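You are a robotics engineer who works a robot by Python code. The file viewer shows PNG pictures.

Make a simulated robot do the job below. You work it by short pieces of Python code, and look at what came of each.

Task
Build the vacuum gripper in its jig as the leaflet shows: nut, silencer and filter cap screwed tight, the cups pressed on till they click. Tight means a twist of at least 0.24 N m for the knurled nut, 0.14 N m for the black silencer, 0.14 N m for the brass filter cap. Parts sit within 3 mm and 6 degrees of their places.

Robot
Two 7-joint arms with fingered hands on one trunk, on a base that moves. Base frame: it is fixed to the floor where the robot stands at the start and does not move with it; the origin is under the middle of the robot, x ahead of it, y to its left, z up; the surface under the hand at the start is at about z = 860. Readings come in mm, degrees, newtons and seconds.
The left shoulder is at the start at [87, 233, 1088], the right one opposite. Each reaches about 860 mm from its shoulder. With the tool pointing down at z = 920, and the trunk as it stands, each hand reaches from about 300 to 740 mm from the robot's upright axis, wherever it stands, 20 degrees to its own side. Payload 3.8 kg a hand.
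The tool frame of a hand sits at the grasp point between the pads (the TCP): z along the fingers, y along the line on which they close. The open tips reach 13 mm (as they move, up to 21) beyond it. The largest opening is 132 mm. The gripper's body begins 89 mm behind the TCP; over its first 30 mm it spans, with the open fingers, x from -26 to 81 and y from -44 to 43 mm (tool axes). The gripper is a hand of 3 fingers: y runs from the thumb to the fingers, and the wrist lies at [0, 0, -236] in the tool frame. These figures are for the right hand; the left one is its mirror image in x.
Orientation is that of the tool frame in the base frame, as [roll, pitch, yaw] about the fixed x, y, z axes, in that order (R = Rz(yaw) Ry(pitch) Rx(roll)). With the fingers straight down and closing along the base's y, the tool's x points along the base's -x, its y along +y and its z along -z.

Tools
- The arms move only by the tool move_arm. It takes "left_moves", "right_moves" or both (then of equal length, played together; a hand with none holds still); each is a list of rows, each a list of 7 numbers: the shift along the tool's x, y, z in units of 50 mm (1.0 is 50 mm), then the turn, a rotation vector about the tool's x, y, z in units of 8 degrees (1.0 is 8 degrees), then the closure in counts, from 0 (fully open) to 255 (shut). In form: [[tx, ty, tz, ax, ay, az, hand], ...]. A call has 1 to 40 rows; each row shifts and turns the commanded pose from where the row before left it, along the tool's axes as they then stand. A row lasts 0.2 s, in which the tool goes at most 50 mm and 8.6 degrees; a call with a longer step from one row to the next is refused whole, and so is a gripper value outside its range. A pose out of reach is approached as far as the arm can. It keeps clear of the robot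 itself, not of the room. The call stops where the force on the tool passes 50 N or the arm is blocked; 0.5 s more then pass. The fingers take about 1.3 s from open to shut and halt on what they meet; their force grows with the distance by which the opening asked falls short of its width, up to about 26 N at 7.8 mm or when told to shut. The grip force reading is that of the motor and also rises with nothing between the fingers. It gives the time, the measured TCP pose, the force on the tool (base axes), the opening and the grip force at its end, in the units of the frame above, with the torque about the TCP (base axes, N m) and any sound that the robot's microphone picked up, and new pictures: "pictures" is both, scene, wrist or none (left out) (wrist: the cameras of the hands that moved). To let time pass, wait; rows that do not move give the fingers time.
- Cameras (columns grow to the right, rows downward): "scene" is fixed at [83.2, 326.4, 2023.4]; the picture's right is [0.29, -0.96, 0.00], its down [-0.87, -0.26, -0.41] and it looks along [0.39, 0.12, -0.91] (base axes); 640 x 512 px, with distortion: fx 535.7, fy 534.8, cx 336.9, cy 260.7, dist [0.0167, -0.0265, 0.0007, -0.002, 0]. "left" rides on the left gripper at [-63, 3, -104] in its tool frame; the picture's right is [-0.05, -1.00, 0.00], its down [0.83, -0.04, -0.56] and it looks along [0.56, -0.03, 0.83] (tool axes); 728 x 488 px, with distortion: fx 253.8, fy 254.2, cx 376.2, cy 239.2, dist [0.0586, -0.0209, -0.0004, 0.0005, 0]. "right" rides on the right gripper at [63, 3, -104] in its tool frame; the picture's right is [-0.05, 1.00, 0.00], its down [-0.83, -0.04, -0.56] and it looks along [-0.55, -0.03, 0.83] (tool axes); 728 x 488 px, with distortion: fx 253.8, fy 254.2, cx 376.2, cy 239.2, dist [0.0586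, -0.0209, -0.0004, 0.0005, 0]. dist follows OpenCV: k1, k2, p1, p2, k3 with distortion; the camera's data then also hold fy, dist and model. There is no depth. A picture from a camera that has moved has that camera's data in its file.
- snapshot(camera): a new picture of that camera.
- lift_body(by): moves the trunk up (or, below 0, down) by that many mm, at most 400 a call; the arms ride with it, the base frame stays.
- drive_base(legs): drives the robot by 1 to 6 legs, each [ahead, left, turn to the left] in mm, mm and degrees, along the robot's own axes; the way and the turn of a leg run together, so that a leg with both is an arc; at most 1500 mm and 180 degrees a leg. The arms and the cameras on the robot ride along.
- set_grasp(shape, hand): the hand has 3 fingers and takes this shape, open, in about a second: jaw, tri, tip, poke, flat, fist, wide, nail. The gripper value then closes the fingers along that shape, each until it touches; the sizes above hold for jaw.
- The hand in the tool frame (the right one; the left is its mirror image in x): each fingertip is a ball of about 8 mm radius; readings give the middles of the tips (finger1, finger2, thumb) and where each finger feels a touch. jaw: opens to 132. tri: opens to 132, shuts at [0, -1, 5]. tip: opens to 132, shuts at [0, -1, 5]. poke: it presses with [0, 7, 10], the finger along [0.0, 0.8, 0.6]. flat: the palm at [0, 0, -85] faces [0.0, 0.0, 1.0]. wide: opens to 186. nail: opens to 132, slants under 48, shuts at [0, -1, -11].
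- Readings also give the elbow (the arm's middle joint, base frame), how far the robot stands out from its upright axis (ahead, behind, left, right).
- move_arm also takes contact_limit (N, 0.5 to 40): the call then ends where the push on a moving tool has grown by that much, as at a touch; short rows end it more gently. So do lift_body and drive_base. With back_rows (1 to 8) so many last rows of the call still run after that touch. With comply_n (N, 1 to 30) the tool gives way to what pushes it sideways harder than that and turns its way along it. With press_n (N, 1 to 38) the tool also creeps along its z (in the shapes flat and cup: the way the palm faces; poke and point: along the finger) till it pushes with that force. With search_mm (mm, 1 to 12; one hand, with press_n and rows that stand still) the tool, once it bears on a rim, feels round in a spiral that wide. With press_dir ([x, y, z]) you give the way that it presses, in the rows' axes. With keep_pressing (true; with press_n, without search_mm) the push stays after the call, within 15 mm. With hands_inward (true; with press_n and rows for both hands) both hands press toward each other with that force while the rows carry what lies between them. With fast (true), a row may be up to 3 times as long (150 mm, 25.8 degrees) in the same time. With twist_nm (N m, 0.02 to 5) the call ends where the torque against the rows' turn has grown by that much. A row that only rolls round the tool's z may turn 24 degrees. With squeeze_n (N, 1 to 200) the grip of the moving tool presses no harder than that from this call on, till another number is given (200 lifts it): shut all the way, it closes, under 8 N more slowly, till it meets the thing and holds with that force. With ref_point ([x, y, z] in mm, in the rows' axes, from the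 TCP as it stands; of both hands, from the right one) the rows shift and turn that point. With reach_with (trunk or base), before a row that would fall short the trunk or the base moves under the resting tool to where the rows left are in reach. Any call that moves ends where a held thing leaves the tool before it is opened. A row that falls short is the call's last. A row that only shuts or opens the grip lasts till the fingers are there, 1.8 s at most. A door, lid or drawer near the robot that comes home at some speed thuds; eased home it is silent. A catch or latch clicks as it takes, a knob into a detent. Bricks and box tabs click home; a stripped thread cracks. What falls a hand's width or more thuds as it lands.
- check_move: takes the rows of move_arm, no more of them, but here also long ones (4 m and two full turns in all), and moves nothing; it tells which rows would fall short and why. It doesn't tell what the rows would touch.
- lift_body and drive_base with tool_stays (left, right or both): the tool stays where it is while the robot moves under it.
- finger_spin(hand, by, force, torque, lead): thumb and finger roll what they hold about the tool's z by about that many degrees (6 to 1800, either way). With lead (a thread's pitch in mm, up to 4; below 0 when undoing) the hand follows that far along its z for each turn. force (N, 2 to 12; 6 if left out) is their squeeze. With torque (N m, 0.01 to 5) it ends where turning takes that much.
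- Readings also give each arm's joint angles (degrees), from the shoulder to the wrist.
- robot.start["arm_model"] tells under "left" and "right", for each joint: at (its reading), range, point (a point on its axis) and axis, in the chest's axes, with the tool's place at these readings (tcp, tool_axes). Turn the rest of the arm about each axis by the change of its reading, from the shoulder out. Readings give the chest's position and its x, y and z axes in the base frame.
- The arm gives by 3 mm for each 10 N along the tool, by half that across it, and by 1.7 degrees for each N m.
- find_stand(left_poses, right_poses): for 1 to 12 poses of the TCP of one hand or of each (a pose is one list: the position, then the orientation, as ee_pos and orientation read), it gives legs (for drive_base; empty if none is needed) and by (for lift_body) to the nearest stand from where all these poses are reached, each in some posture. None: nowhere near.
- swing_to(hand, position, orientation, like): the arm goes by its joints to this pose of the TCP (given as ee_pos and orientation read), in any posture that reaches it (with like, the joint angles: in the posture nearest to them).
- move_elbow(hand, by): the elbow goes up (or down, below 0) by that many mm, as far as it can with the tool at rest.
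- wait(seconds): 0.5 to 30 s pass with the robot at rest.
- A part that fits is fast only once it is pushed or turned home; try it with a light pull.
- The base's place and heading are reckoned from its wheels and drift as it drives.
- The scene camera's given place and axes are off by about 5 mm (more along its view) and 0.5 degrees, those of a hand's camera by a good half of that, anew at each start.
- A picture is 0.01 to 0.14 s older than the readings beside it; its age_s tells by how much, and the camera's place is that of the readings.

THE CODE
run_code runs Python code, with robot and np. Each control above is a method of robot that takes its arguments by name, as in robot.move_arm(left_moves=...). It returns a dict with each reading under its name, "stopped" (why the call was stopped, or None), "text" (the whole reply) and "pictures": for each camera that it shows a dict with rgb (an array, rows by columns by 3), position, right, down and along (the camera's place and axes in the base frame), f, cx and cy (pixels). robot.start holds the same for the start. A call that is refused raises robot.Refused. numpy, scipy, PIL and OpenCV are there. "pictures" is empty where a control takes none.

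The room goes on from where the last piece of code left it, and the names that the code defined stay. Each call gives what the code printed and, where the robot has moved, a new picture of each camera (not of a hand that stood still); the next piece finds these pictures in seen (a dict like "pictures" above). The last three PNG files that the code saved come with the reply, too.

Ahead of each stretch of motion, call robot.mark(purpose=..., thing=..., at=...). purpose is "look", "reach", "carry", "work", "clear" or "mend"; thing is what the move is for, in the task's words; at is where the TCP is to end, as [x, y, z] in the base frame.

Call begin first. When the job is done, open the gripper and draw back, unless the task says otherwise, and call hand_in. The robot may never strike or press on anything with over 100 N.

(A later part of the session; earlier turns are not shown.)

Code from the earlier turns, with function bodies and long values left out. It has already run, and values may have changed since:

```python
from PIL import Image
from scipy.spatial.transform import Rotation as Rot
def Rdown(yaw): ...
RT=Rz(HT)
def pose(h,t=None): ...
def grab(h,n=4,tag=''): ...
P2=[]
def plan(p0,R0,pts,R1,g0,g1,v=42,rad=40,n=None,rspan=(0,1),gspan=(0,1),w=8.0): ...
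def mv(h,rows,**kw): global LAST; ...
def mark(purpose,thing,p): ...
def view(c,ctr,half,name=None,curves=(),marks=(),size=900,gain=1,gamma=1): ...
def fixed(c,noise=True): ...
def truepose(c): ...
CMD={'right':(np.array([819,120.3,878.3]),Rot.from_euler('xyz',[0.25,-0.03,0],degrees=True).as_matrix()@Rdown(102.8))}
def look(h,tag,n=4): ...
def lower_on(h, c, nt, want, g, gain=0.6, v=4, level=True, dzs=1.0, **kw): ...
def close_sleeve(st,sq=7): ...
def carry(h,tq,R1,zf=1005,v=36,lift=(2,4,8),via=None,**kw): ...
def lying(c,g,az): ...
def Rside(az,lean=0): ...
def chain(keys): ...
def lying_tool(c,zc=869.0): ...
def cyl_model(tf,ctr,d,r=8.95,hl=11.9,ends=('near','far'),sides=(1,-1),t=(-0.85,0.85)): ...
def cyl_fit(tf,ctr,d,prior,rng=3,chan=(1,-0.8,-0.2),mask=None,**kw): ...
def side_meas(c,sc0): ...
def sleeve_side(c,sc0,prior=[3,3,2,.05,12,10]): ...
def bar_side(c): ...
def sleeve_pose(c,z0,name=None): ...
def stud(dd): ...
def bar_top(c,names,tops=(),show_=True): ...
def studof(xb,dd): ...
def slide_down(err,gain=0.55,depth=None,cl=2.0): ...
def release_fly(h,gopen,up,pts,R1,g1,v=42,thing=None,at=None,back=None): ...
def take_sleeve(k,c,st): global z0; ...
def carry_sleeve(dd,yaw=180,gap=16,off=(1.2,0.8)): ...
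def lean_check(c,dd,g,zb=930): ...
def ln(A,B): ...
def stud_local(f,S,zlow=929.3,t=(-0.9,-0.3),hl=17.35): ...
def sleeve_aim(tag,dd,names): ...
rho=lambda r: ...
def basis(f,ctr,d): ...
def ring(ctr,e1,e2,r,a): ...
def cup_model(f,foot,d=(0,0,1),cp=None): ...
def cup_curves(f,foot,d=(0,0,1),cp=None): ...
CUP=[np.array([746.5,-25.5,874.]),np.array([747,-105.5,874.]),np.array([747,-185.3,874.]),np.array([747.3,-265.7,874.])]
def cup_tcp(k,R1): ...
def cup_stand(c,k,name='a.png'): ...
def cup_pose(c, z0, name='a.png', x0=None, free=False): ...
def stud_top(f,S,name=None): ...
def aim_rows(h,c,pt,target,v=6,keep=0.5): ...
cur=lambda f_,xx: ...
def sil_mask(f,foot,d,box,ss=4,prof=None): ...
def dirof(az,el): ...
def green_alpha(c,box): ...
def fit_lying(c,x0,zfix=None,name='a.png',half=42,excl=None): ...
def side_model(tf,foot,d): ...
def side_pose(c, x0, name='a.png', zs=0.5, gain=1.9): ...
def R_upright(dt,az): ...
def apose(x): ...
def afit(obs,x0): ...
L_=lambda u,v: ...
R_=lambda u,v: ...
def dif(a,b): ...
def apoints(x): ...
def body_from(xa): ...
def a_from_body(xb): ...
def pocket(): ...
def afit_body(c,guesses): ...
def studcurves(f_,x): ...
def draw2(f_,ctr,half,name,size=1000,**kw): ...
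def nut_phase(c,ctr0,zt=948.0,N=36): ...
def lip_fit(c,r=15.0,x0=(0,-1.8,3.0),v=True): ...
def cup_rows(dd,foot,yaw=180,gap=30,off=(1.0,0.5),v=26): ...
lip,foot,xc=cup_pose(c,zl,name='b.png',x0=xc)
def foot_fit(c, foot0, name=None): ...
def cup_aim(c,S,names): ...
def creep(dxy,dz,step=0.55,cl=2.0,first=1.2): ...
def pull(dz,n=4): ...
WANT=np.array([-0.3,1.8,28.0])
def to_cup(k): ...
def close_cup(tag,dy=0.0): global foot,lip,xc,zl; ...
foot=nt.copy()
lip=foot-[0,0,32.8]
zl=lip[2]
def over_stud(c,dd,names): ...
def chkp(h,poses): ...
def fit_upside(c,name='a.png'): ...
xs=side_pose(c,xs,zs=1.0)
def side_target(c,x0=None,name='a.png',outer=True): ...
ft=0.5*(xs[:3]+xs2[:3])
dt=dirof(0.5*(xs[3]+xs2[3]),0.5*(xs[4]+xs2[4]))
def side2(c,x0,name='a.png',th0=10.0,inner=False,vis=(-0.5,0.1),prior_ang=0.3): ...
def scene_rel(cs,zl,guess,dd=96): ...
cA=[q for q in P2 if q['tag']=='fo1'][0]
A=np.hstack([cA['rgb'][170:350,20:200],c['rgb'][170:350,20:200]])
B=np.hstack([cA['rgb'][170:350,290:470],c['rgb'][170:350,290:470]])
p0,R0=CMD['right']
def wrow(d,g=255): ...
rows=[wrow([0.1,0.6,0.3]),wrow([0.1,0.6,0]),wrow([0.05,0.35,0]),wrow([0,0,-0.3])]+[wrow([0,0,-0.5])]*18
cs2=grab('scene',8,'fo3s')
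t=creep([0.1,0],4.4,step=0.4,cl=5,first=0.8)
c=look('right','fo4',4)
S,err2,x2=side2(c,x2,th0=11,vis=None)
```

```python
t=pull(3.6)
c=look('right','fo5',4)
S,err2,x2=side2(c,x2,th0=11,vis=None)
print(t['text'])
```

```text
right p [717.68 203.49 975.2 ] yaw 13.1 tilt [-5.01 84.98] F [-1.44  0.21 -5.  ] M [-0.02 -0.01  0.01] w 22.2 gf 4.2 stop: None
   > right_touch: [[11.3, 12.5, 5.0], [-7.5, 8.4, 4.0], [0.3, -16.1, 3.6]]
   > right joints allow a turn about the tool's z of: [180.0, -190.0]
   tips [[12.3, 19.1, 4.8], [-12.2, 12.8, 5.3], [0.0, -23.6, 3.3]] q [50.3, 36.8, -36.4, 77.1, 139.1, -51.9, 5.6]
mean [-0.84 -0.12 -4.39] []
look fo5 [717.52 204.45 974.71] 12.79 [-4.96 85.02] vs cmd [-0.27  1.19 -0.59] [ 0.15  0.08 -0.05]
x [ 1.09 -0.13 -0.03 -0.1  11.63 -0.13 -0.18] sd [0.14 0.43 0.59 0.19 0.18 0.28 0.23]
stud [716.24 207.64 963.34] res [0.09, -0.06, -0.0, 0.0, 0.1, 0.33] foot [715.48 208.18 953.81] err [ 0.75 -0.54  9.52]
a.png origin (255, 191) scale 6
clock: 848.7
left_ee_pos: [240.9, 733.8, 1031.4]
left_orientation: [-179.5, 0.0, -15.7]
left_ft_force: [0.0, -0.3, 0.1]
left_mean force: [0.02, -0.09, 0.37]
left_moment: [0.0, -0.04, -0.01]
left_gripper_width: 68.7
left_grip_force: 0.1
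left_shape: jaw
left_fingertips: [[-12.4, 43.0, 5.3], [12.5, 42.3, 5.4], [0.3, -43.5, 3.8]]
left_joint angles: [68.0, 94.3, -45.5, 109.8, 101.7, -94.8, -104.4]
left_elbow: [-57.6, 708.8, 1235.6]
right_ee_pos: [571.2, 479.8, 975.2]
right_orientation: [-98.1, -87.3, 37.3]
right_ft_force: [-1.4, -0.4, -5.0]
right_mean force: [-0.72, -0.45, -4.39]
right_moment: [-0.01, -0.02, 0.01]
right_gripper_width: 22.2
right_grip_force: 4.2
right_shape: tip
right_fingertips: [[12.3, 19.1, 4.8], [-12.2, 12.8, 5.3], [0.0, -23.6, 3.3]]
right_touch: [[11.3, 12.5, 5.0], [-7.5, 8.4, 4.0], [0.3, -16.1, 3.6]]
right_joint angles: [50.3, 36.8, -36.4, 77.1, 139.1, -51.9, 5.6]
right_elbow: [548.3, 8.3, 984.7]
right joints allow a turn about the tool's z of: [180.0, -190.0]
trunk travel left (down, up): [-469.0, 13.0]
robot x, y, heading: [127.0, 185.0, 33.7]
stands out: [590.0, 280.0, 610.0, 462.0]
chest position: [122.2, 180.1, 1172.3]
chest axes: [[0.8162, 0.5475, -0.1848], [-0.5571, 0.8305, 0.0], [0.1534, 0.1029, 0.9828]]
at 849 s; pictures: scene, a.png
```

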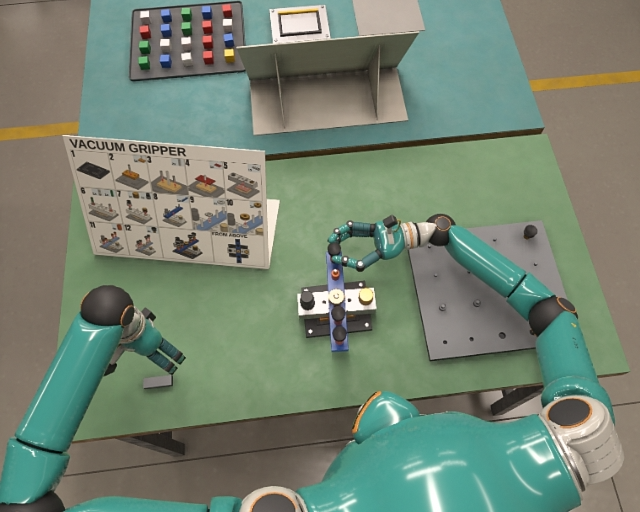

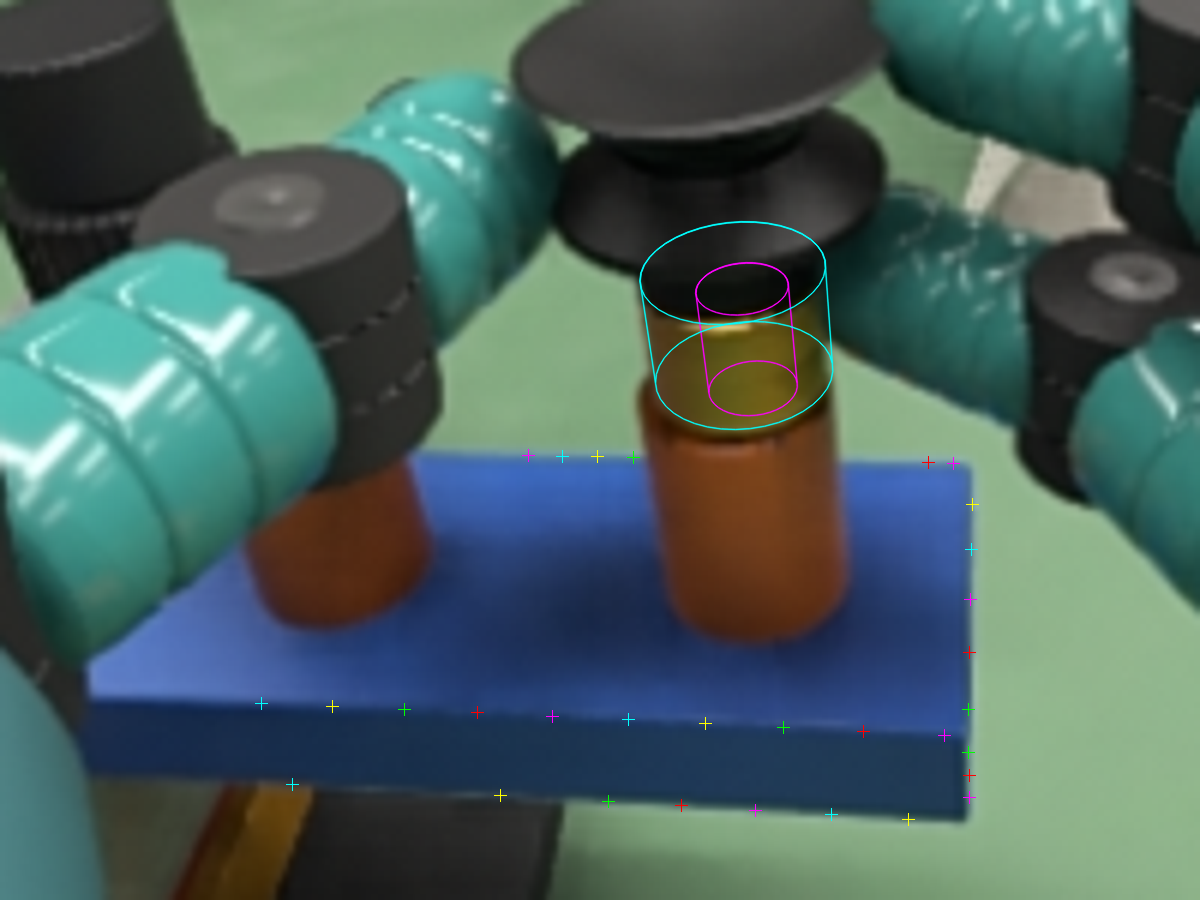

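```python
print(WANT, CUP[3], cup_tcp(3,Rdown(180)), Rdown(180))
p0,R0=CMD['right']
R1=Rdown(180); hov=cup_tcp(3,R1)+[0,-1,35]
pre=[wrow([0,0,-1.2],255),wrow([0,0,0],192),wrow([0,0,0],180),wrow([0.3,-4,1.5],180),wrow([0.8,-10,4],180),wrow([1.3,-16,8],180)]
pm=p0+[2.4,-30,12.3]
pts=[pm+[5,-60,30],np.array([hov[0]-8,hov[1]+110,hov[2]+65]),hov]
rows=pre+plan(pm,R0,pts,R1,180,174,v=40,rad=60,rspan=(0.04,0.88),gspan=(0.2,0.8))
print(len(rows), np.degrees(Rot.from_matrix(R1@R0.T).as_rotvec()))
ck=robot.check_move(right_moves=rows); print(ck['text'])
# clearances along the way
p,R=p0.copy(),R0.copy()
for r in rows:
    p=p+R@np.array(r[:3])*50; R=R@Rot.from_rotvec(np.radians(np.array(r[3:6])*8)).as_matrix()
    print(np.round(p),'wrist',np.round(p+R@[0,0,-236]),'cam',np.round(p+R@[63,3,-104]))
cs=grab('scene',6,'cup3'); fs=fixed(cs); I=view(fs,CUP[3]+[0,0,20],(30,30),'a.png',curves=cup_curves(fs,CUP[3]),size=720)
```

```text
[-0.3  1.8 28. ] [ 747.3 -265.7  874. ] [ 747.  -267.5  902. ] [[-1.  0.  0.]
 [ 0.  1.  0.]
 [ 0.  0. -1.]]
26 [-63.84 -73.03  67.8 ]
every row is in reach
right fingertips at the last pose, as now bent (base frame): [[772.0, 74.0, 932.0], [796.0, 78.0, 932.0], [800.0, 40.0, 933.0]]
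[718. 203. 974.] wrist [738. -32. 976.] cam [ 733.  101. 1038.]
[718. 203. 974.] wrist [738. -32. 976.] cam [ 733.  101. 1038.]
[718. 203. 974.] wrist [738. -32. 976.] cam [ 733.  101. 1038.]
[718. 199. 976.] wrist [739. -36. 978.] cam [ 733.   97. 1039.]
[719. 189. 980.] wrist [740. -46. 982.] cam [ 734.   87. 1043.]
[720. 173. 988.] wrist [741. -62. 990.] cam [ 735.   71. 1051.]
[721. 164. 992.] wrist [742. -71. 994.] cam [ 736.   62. 1056.]
[ 723.  144. 1002.] wrist [ 753.  -90. 1015.] cam [ 739.   45. 1071.]
[ 724.  120. 1011.] wrist [ 771. -109. 1043.] cam [ 742.   28. 1087.]
[ 726.   96. 1015.] wrist [ 786. -126. 1068.] cam [ 744.   10. 1100.]
[ 727.   70. 1015.] wrist [ 799. -142. 1090.] cam [ 744.   -7. 1107.]
[ 729.   45. 1014.] wrist [ 809. -155. 1109.] cam [ 743.  -24. 1112.]
[ 730.   20. 1012.] wrist [ 816. -166. 1129.] cam [ 741.  -41. 1117.]
[ 731.   -5. 1011.] wrist [ 821. -175. 1147.] cam [ 738.  -58. 1120.]
[ 732.  -30. 1009.] wrist [ 822. -183. 1165.] cam [ 734.  -75. 1123.]
[ 734.  -55. 1008.] wrist [ 821. -190. 1181.] cam [ 729.  -92. 1124.]
[ 735.  -80. 1006.] wrist [ 817. -195. 1196.] cam [ 723. -109. 1124.]
[ 736. -105. 1005.] wrist [ 810. -200. 1208.] cam [ 716. -127. 1123.]
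[ 738. -130. 1002.] wrist [ 800. -205. 1217.] cam [ 709. -145. 1119.]
[ 739. -155.  996.] wrist [ 789. -209. 1220.] cam [ 702. -164. 1111.]
[ 741. -179.  987.] wrist [ 775. -213. 1218.] cam [ 694. -182. 1100.]
[ 742. -201.  976.] wrist [ 759. -217. 1211.] cam [ 687. -201. 1085.]
[ 744. -223.  964.] wrist [ 744. -223. 1200.] cam [ 681. -220. 1068.]
[ 745. -245.  951.] wrist [ 745. -245. 1187.] cam [ 682. -242. 1055.]
[ 747. -262.  941.] wrist [ 747. -262. 1177.] cam [ 684. -259. 1045.]
[ 747. -268.  937.] wrist [ 747. -268. 1173.] cam [ 684. -265. 1041.]
a.png origin (499, 202) scale 12
at 849 s; pictures: scene, a.png
```

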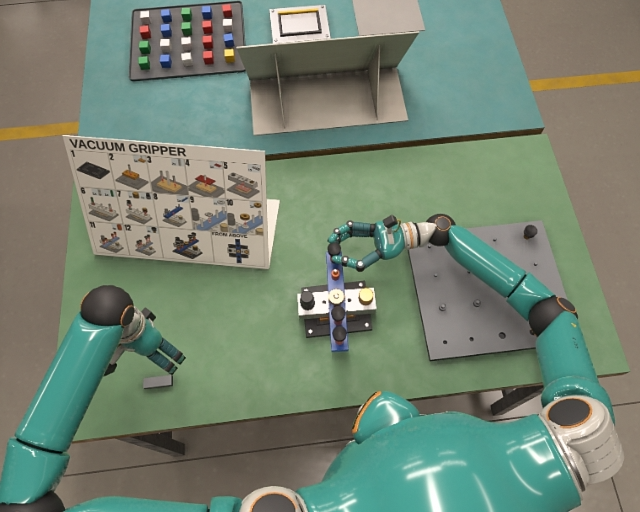

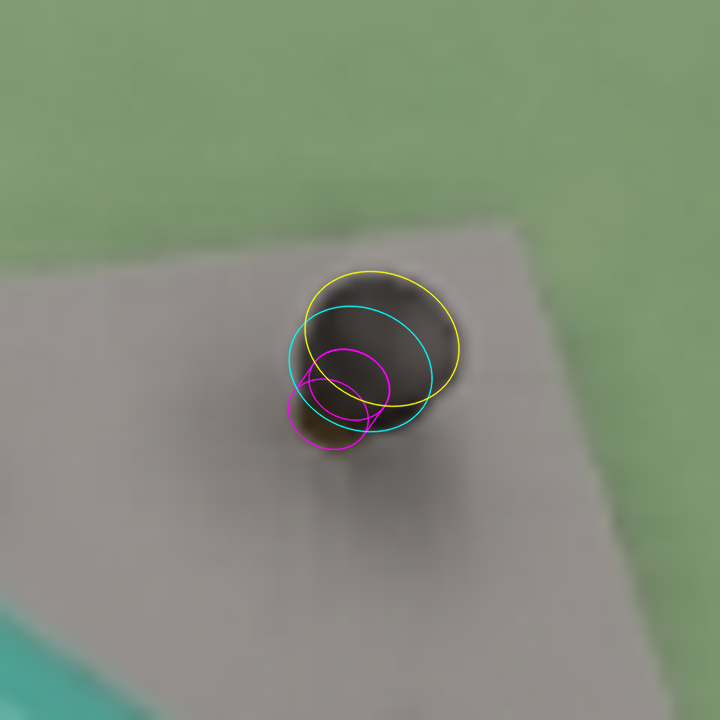

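```python
mark('clear','cup',pm)
robot.mark(purpose='reach',thing='cup',at=[float(x) for x in np.round(RT@cup_tcp(3,R1),1)])
t=mv('right',rows); CMD['right']=pose('right') if t['stopped'] else (hov,R1)
print([l for l in t['text'].split('\n') if 'heard' in l or 'elbow' in l])
c=look('right','cup3 hover',4); nt=cup_stand(c,3)
```

```text
right p [ 747.32 -271.4   937.7 ] yaw 179.9 tilt [-0.1  0.2] F [-0.91  0.41 -0.5 ] M [ 0.01 -0.   -0.03] w 42.0 gf 0.1 stop: None
   > right joints allow a turn about the tool's z of: [230.0, -100.0]
   tips [[12.0, 29.3, 5.1], [-11.8, 28.8, 4.7], [0.2, -30.2, 4.2]] q [62.2, 81.1, -47.7, 81.9, 89.8, -90.1, -65.1]
['left_elbow: [-58.2, 710.1, 1239.4]', 'right_elbow: [573.5, -145.7, 1174.5]']
look cup3 hover [ 747.17 -270.11  937.36] 179.91 [-0.06  0.17] vs cmd [ 0.17 -1.61  0.36] [ 0.17  0.06 -0.09]
cup 3 [ 746.81 -265.1   874.  ] tool [ 0.3   4.82 63.38] res 0.27 45
a.png origin (291, 135) scale 5
at 855 s; pictures: scene, right, a.png
```

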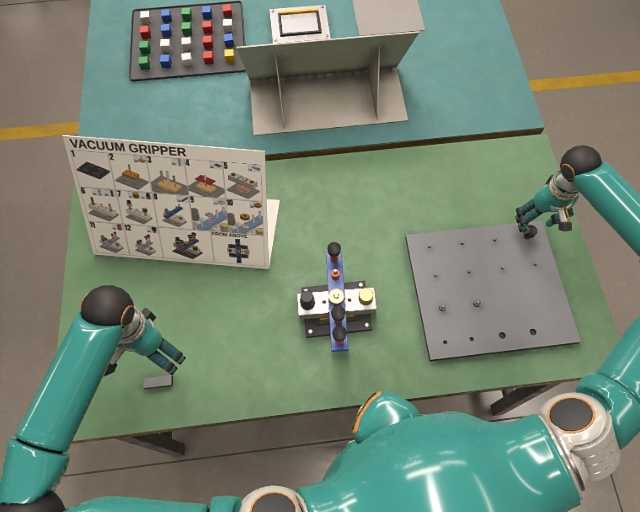

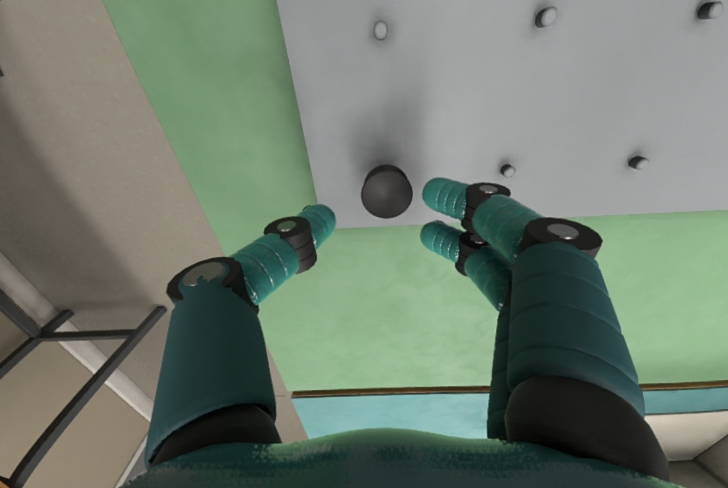

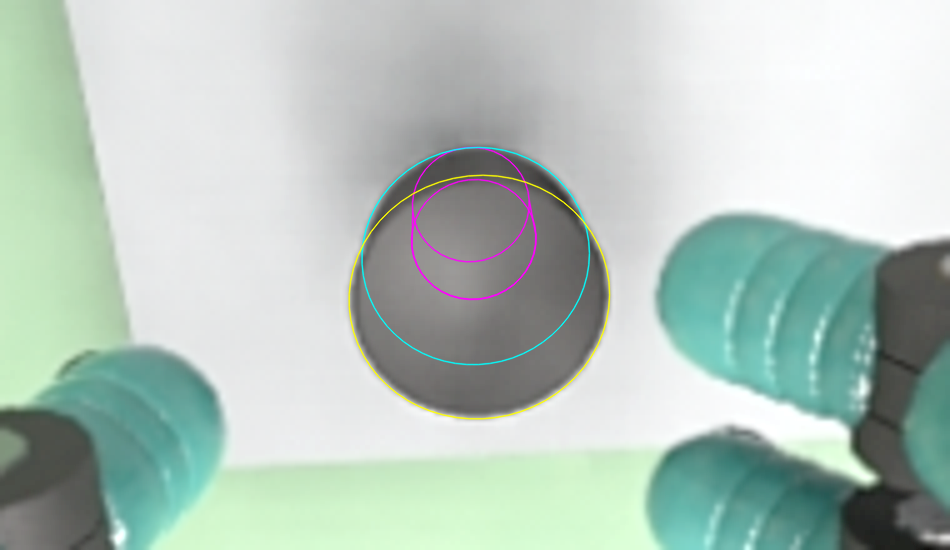

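```python
t=lower_on('right',c,nt,WANT,174,gain=0.65,v=8,contact_limit=3)
c=look('right','cup3 at',4); nt=cup_stand(c,3); print(nt-WANT)
```

```text
right p [ 745.85 -266.13  901.9 ] yaw 179.9 tilt [-0.1  0.1] F [ 0.42 -0.52  0.3 ] M [-0.02  0.02 -0.01] w 42.0 gf 0.0 stop: None
   > right joints allow a turn about the tool's z of: [230.0, -100.0]
   tips [[12.0, 29.3, 5.1], [-11.8, 28.8, 4.7], [0.2, -30.2, 4.2]] q [59.2, 79.2, -48.5, 82.3, 88.0, -86.4, -64.1]
asked [ -0.43   2.09 -35.36]
look cup3 at [ 745.82 -265.13  901.95] 179.88 [-0.12  0.1 ] vs cmd [-0.91  2.89 -0.05] [ 0.1   0.12 -0.03]
cup 3 [ 746.93 -265.46  874.  ] tool [-1.16 -0.37 27.95] res 0.21 43
a.png origin (283, 167) scale 5
[-0.86 -2.17 -0.05]
at 857 s; pictures: scene, right, a.png
```

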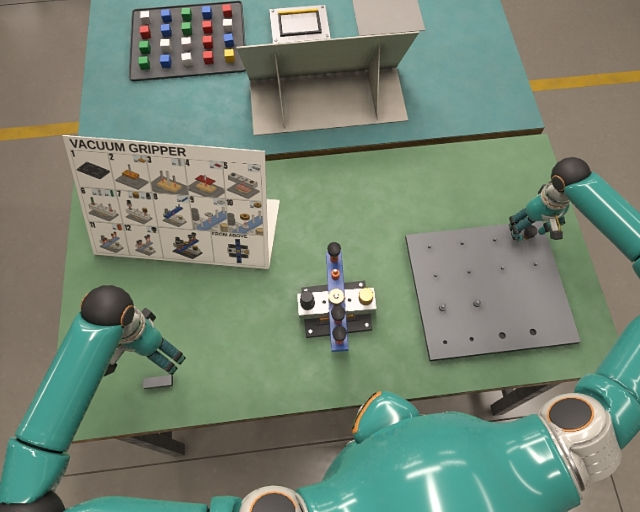

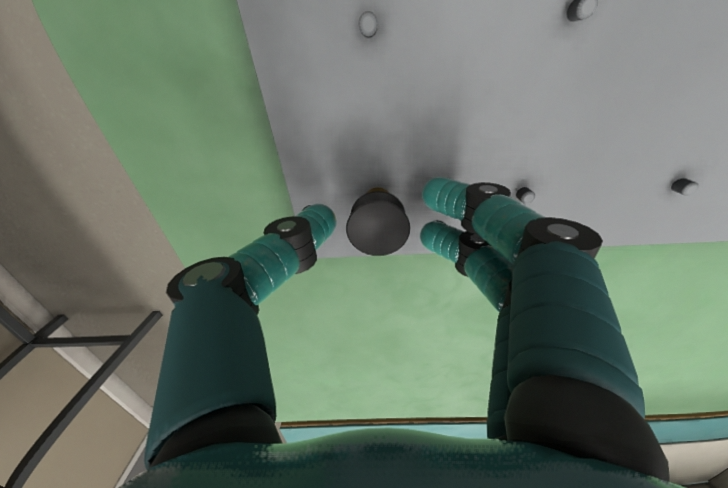

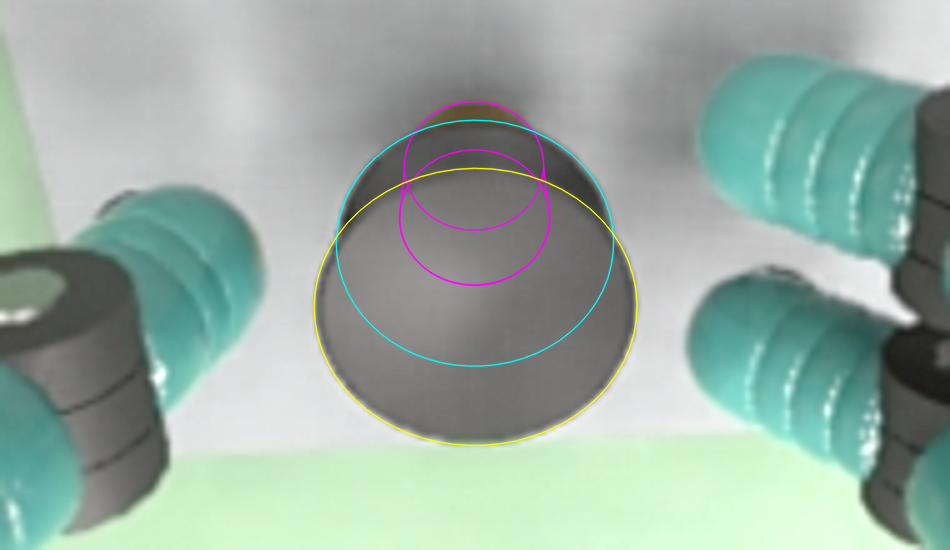

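```python
def close_cup2(tag,dx=0.0,dy=0.0):
    global zl,lip,foot,xc
    t=mv('right',[[dx/50,dy/50,0,0,0,0,182],[0,0,0,0,0,0,188],[0,0,0,0,0,0,255],[0,0,0,0,0,0,255],[0,0,0,0,0,0,255]],squeeze_n=4); CMD['right']=(CMD['right'][0]+CMD['right'][1]@[dx,dy,0],CMD['right'][1])
    c=look('right',tag,3); p,R=truepose(c); l_=lip_fit(c); zl=0.5*(p[2]-906.6)+0.5*l_[2]; print('zl',p[2]-906.6,l_[2])
    lip,foot,xc=cup_pose(c,zl,x0=np.r_[l_*[1,-1,-1],0,0]); return c
c=close_cup2('cup3 gripped',-0.7,-1.9)
foot=cup_stand(c,3,'b.png'); print(foot,lip)
```

```text
right p [ 747.47 -268.39  902.2 ] yaw 179.9 tilt [-0.1  0.1] F [-0.14  0.17  1.1 ] M [-0.01  0.02  0.01] w 20.9 gf 3.3 stop: None
   > right_touch: [[8.1, 13.0, 6.3], [-9.0, 13.6, 4.7], [-0.5, -12.4, 3.8]]
   > right joints allow a turn about the tool's z of: [230.0, -100.0]
   tips [[11.9, 20.7, 5.6], [-12.8, 19.8, 4.8], [-0.6, -18.9, 3.9]] q [59.2, 79.2, -48.4, 81.7, 88.0, -86.5, -64.7]
look cup3 gripped [ 747.5  -267.93  902.44] 179.90 [-0.04  0.1 ] vs cmd [0.07 1.99 0.44] [ 0.1   0.04 -0.01]
cup3 gripped lip [-2.33  2.39 -1.61] world z 904.1 res [-0.1  0.1 -0.3  1.2  0.8  1.2  0.1  0.6 -0.4  0.5  0.1  0. ]
zl -4.162667382931886 -1.611365270076691
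cup3 gripped lip [-1.07  2.66 -3.46] foot [-0.68  1.73 29.32] lean [-0.7  1.6] rad [ 7.99 14.02 14.94] res [0.2, 0.41, 0.14] [10, 16, 54]
a.png origin (321, 170) scale 8
cup 3 [ 747.71 -265.44  874.  ] tool [-0.22  2.44 28.44] res 0.19 38
b.png origin (288, 164) scale 5
[-0.22  2.44 28.44] [-1.07  2.66 -3.46]
at 859 s; pictures: scene, right, a.png, b.png
```

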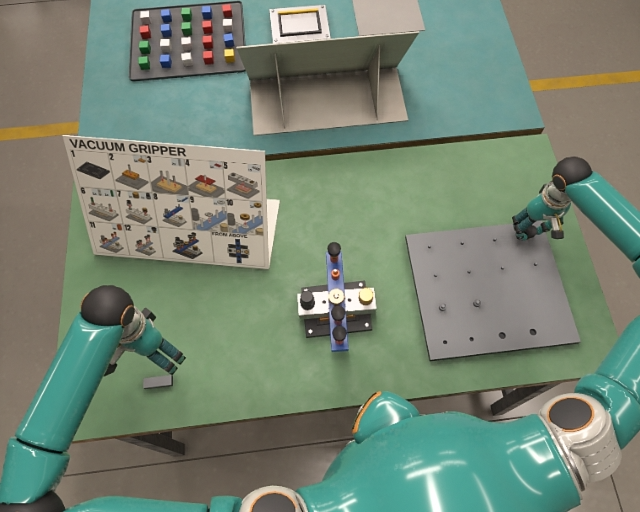

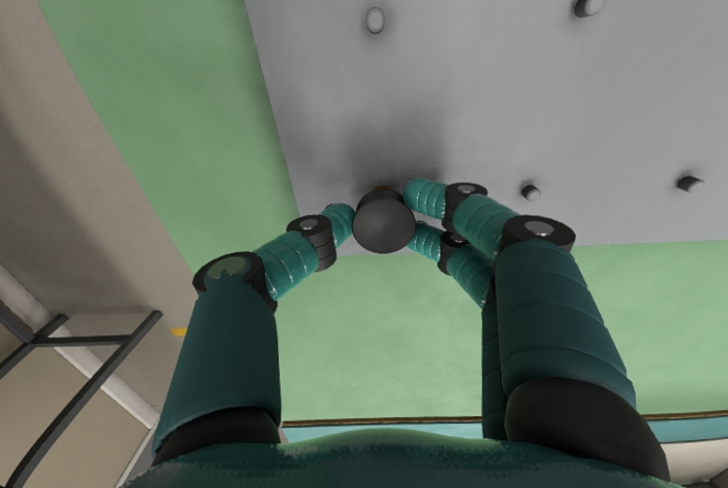

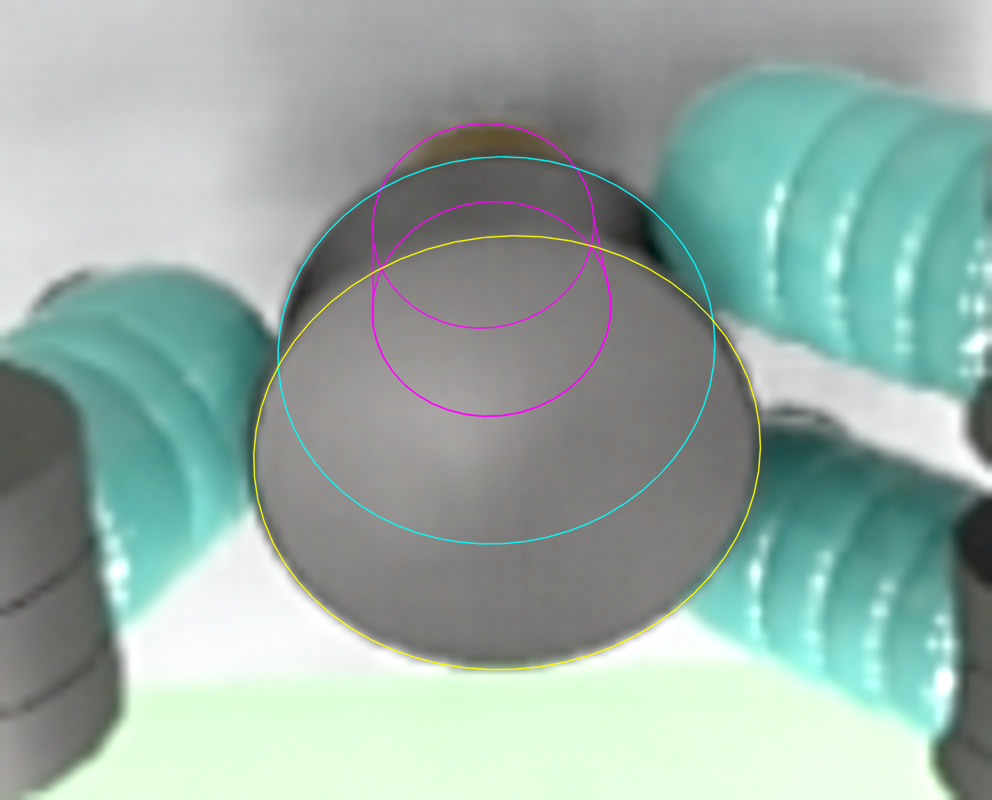

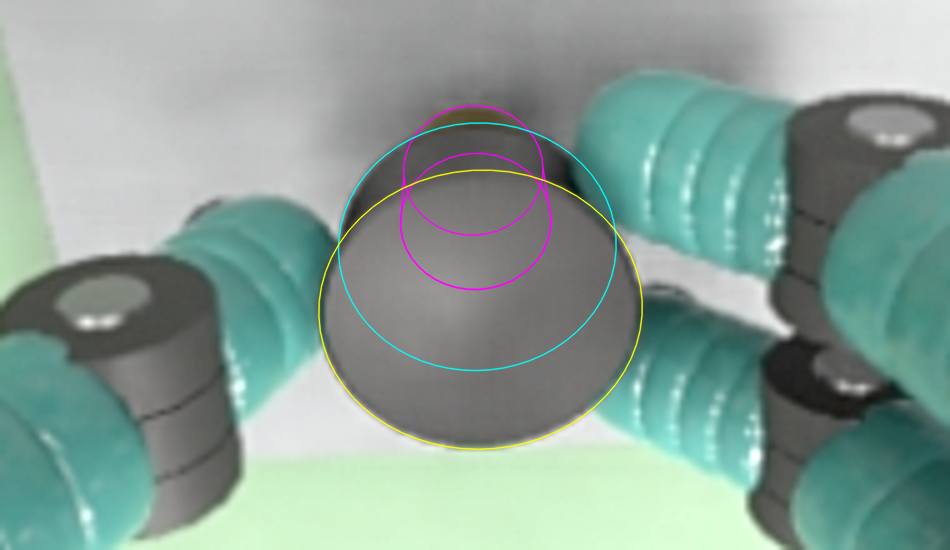

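```python
lip=foot-[0,0,32.8]; cref=c
rr,tq,R1=cup_rows(53,foot); print(len(rr),tq,stud(53))
ck=robot.check_move(right_moves=rr)['text']; print(ck[:80])
if ck.startswith('every row'):
    t=mv('right',rr); CMD['right']=pose('right') if t['stopped'] else (tq,R1)
    c=look('right','cup3 over',4)
    S1=over_stud(c,53,('sFL','sFR'))
```

```text
26 [ 673.99  208.7  1022.44] [673.22 210.64 964.  ]
every row is in reach
right fingertips at the last pose, as now bent (base frame
right p [ 672.37  211.46 1020.3 ] yaw 179.9 tilt [-0.1  0.1] F [ 0.22 -0.98 -0.4 ] M [ 0.02 -0.01 -0.02] w 22.2 gf 3.9 stop: None
   > right_touch: [[7.8, 13.7, 4.9], [-7.4, 13.8, 5.5], [0.7, -11.7, 3.7]]
   > right joints allow a turn about the tool's z of: [180.0, -160.0]
   tips [[11.9, 20.7, 5.6], [-12.8, 19.8, 4.8], [-0.6, -18.9, 3.9]] q [99.8, 28.0, -63.0, 76.6, 89.6, -100.2, -11.0]
look cup3 over [ 673.09  212.26 1020.14] 179.86 [-0.08  0.11] vs cmd [-0.9   3.56 -2.3 ] [ 0.11  0.08 -0.14]
   foot rim (array([-0.24,  0.77, 28.44]), np.float64(0.26013204787094496), 11) was [-0.42  2.28 28.44] model [-0.22  2.44 28.44]
cup3 over sFL [ 0.44 -0.8   0.  ] r 4.77 rms 0.09
cup3 over sFR [ 0.4  -0.06  0.  ] r 4.81 rms 0.17
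n [-0.45  0.3   0.62  0.02  0.02  0.01] res [ 1.01 -0.13 -0.85  0.12]
   stud circle [672.93 209.65 964.  ] r 3.12 rms 0.28 silhouette [672.45 209.82] res 0.16 model [674.22 210.14 964.  ]
a.png origin (350, 156) scale 16
foot [672.77 215.12 992.29]
b.png origin (321, 169) scale 8
at 865 s; pictures: scene, right, a.png, b.png
```

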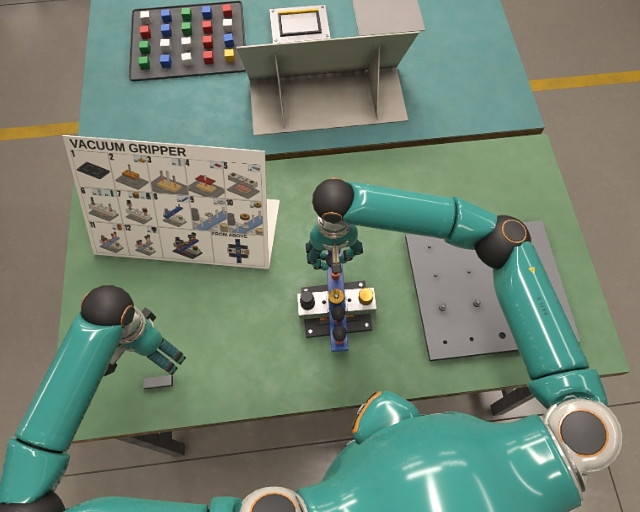

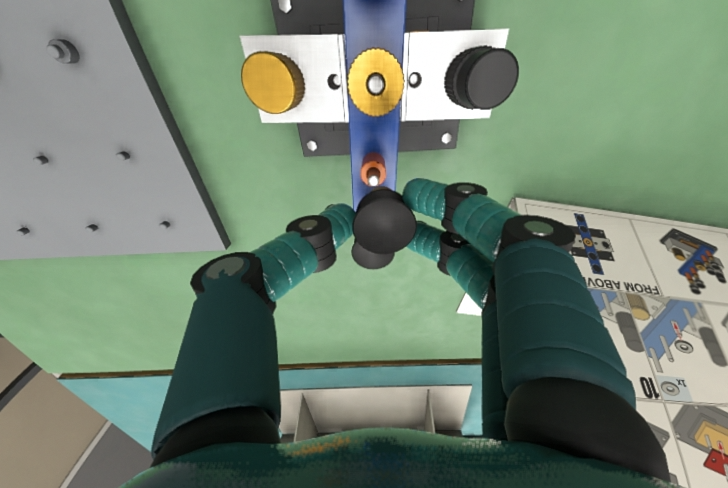

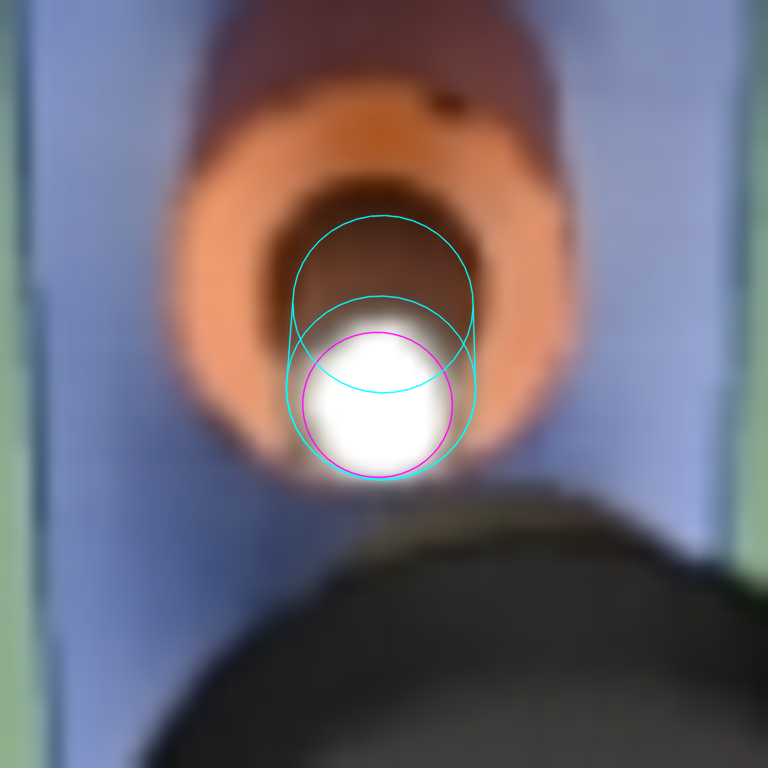

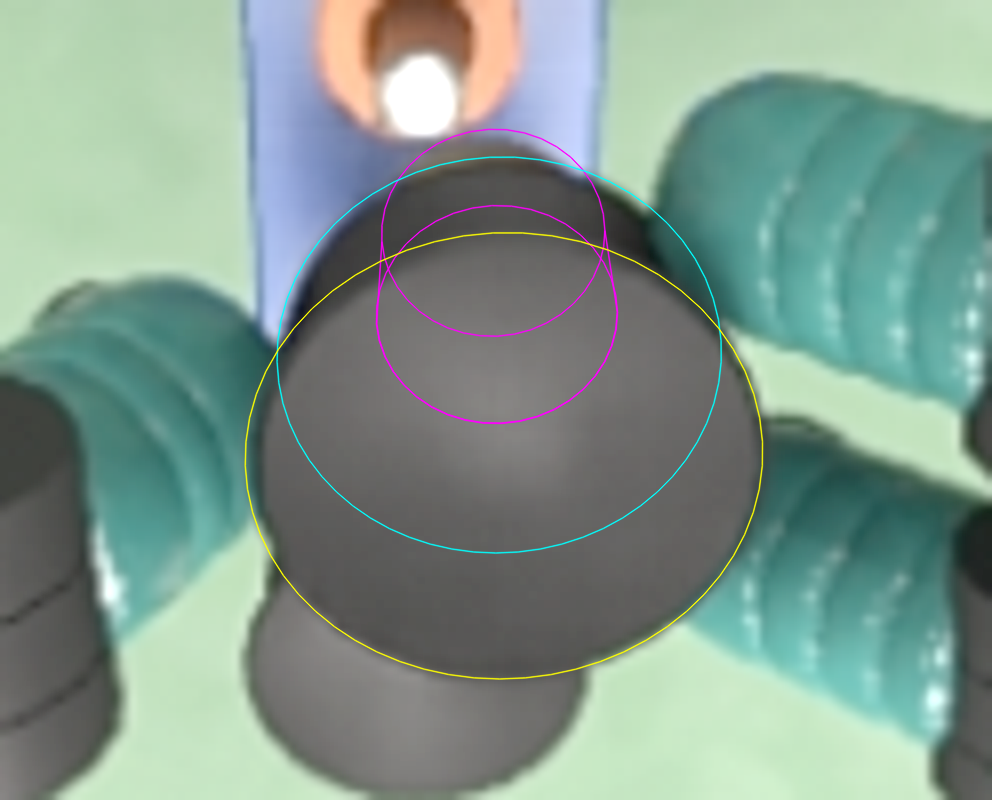

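```python
A=cref['rgb'][170:265,335:435]; B=c['rgb'][170:265,335:435]
I=np.hstack([A,B]); I=np.clip(255*(I/255.*1.3)**0.6,0,255).astype(np.uint8)
Image.fromarray(I).resize((1600,760),Image.BICUBIC).save('b.png')
print(lip_fit(cref,v=False,x0=lip*[1,-1,-1]), lip_fit(c,v=False,x0=lip*[1,-1,-1]))
for zl_ in (-4.3,-3.5,-2.5):
    l1,f1,x1=cup_pose(c,zl_,x0=xc)
```

```text
[-2.33  2.39 -1.59] [-1.61  2.54 -2.93]
cup3 over lip [-0.51  2.95 -4.76] foot [ 0.28  1.17 27.98] lean [-1.4  3.1] rad [ 8.   14.01 14.89] res [0.49, 0.25, 0.12] [6, 18, 51]
a.png origin (321, 170) scale 8
cup3 over lip [-0.75  2.9  -4.46] foot [ 0.48  1.54 28.29] lean [-2.1  2.4] rad [ 8.   14.02 15.01] res [0.32, 0.19, 0.13] [5, 17, 52]
a.png origin (321, 170) scale 8
cup3 over lip [-1.02  3.02 -3.78] foot [-0.58  0.91 28.95] lean [-0.8  3.7] rad [ 7.99 14.04 14.98] res [0.26, 0.3, 0.18] [7, 18, 51]
a.png origin (321, 170) scale 8
at 865 s; pictures: b.png, a.png
```

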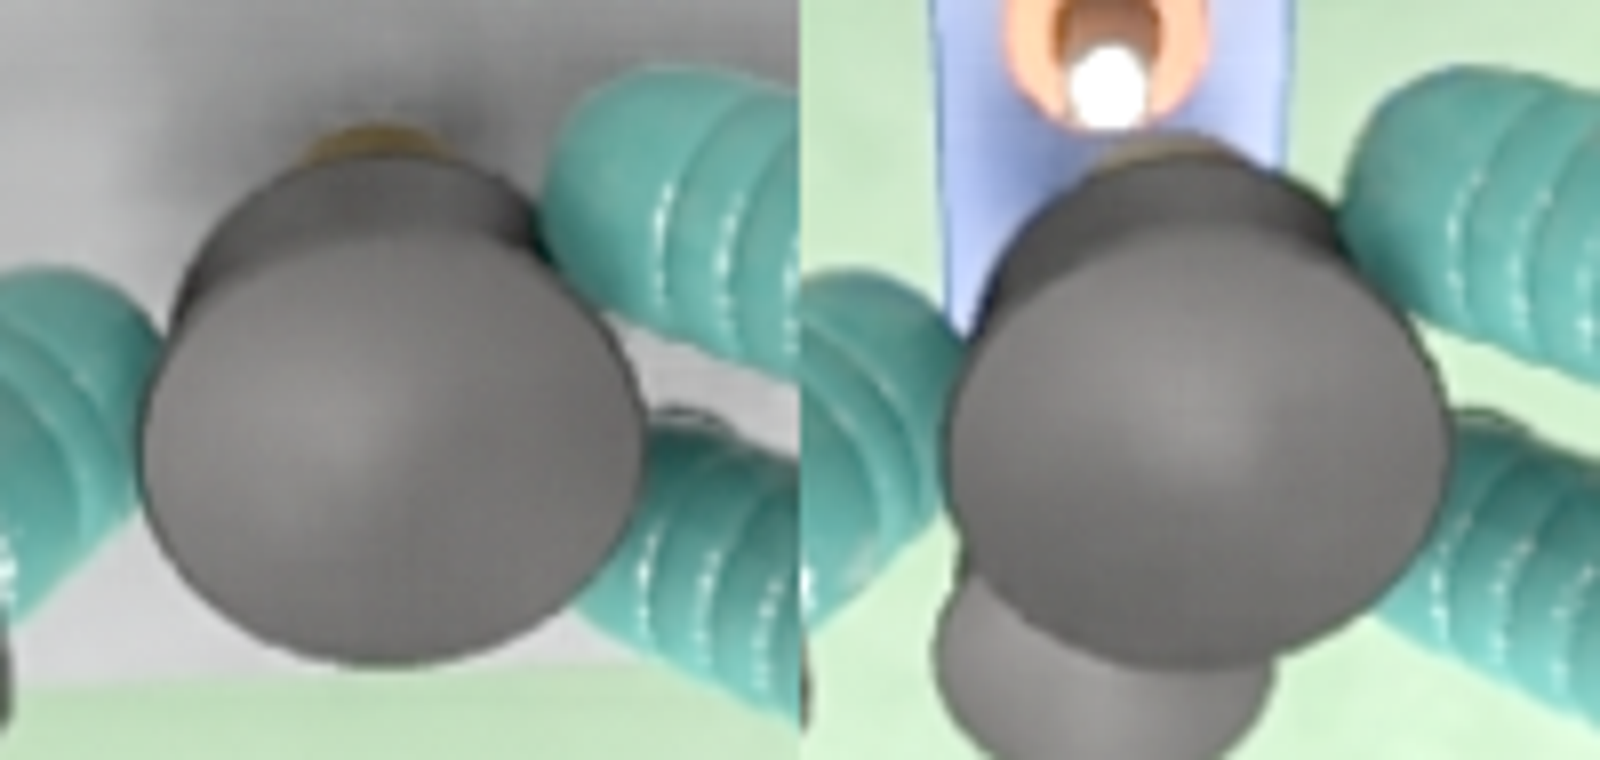

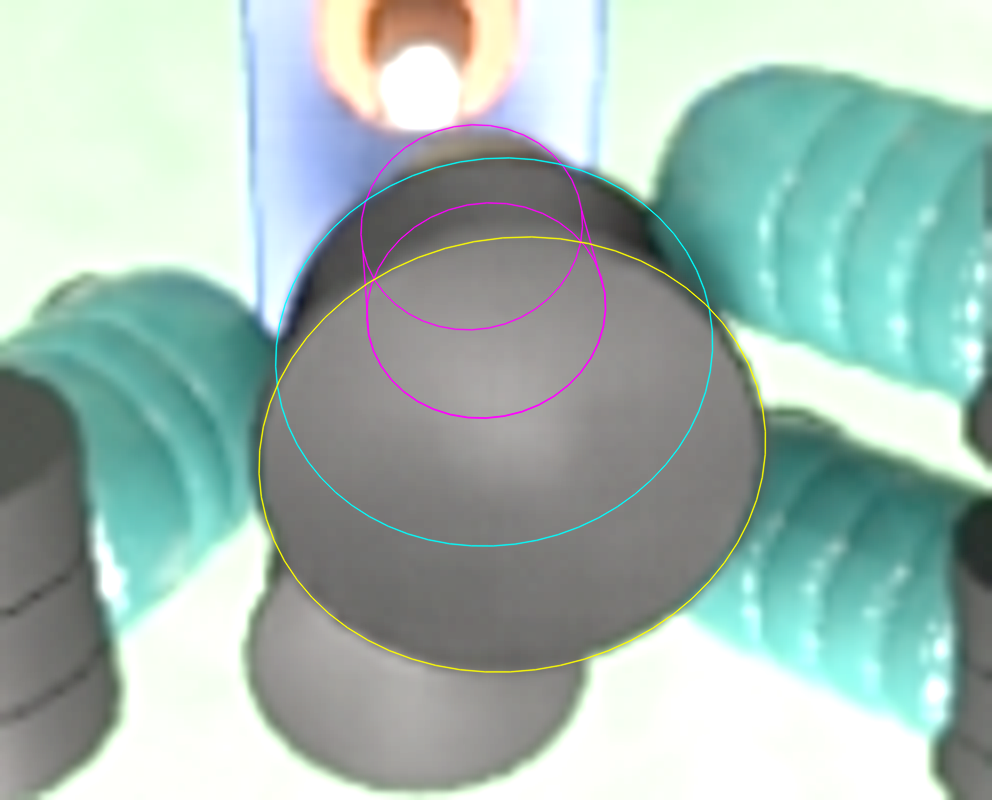

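```python
foot=np.array([-0.45,1.75,28.4]); lip=np.array([-0.6,2.8,-4.4])
SX=np.array([672.85,209.7,964.])
rows,pe=aim_rows('right',c,foot,SX+[0,0,5],v=5,keep=0.45); print(pe-CMD['right'][0])
t=mv('right',rows,contact_limit=2); CMD['right']=pose('right') if t['stopped'] else (pe,CMD['right'][1])
c=look('right','cup3 aim',4)
err=cup_aim(c,SX,('sFL','sFR'))
```

```text
[ -0.56  -3.12 -24.37]
right p [671.87 208.4  997.2 ] yaw 179.9 tilt [0.  0.1] F [-0.22 -0.01  0.4 ] M [-0.02  0.01  0.  ] w 22.2 gf 3.5 stop: None
   > right_touch: [[7.9, 14.2, 4.7], [-7.5, 13.1, 4.7], [-0.2, -11.6, 3.5]]
   > right joints allow a turn about the tool's z of: [180.0, -160.0]
   tips [[12.3, 19.1, 5.3], [-12.4, 18.8, 4.9], [-0.6, -19.7, 3.7]] q [97.2, 28.5, -63.9, 78.5, 88.0, -98.5, -10.6]
look cup3 aim [672.74 208.36 997.32] 179.93 [-0.05  0.13] vs cmd [-0.7   2.78 -0.75] [ 0.13  0.05 -0.07]
   lip [-0.65  2.23 -4.4 ] foot rim (array([-0.29,  1.84, 28.4 ]), np.float64(0.17567164254548126), 7)
cup3 aim sFL [0.29 0.02 0.  ] r 4.81 rms 0.16
cup3 aim sFR [0.39 0.33 0.  ] r 4.84 rms 0.11
n [-0.33 -0.13  0.28 -0.01  0.02 -0.01] res [ 0.35  0.13 -0.45 -0.19]
   err [ 0.05 -0.31 -5.19] lean [0.3 1.7]
a.png origin (335, 145) scale 9
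at 866 s; pictures: scene, right, a.png
```

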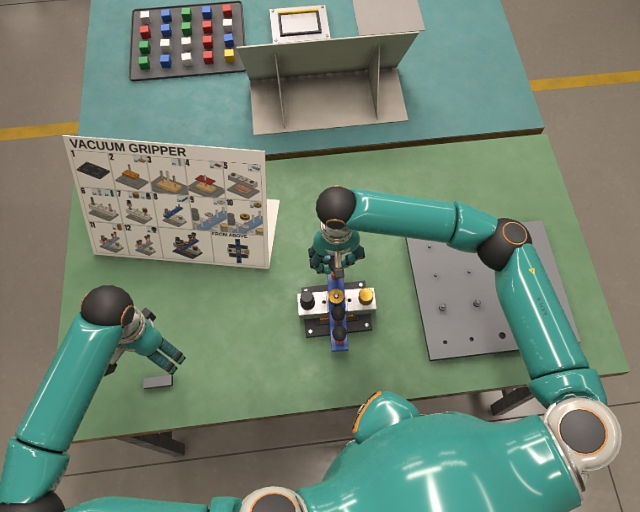

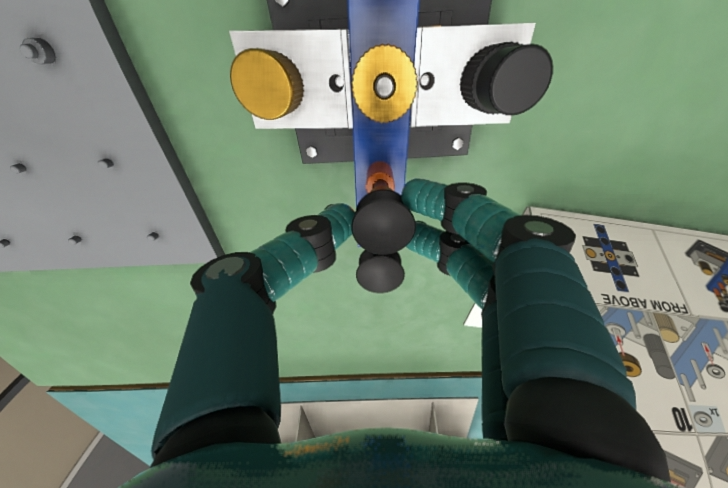

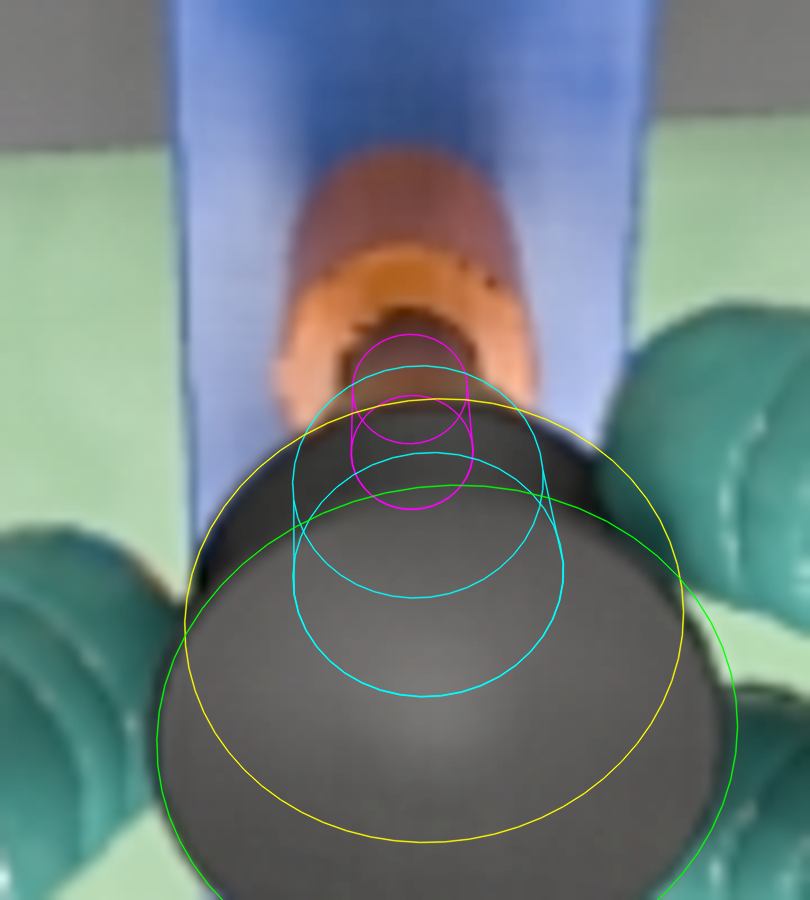

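```python
mark('work','cup',CMD['right'][0]+[0,0,-17])
t=creep([0.05,-0.1],14.8,step=0.55,cl=2.0)
c=look('right','cup3 in',3)
err=cup_aim(c,SX,('sFL','sFR'))
```

```text
right p [673.26 208.32 982.3 ] yaw 179.9 tilt [-0.1  0.1] F [ 0.15 -0.4  -0.1 ] M [-0.03 -0.01  0.01] w 22.6 gf 4.0 stop: None
   > right_touch: [[8.1, 14.2, 5.5], [-7.5, 14.2, 5.3], [-0.7, -12.5, 3.9]]
   > right joints allow a turn about the tool's z of: [180.0, -160.0]
   tips [[12.3, 19.1, 5.3], [-12.4, 18.8, 4.9], [-0.6, -19.7, 3.7]] q [96.6, 28.5, -65.7, 78.7, 87.9, -96.5, -10.6]
[]
look cup3 in [673.1  208.67 982.26] 179.92 [-0.11  0.1 ] vs cmd [-0.39  3.19 -1.02] [ 0.1   0.11 -0.08]
   lip [-0.51  2.11 -4.49] foot rim (array([-0.42,  1.94, 28.4 ]), np.float64(0.08550382174165462), 13)
cup3 in sFL [0.04 0.03 0.  ] r 4.81 rms 0.12
cup3 in sFR [0.2  0.51 0.  ] r 4.89 rms 0.12
n [-0.22 -0.21  0.46 -0.01  0.01 -0.02] res [ 0.44  0.28 -0.58 -0.23]
   err [-0.42 -0.51  9.69] lean [0.4 1.7]
a.png origin (335, 155) scale 9
at 872 s; pictures: scene, right, a.png
```

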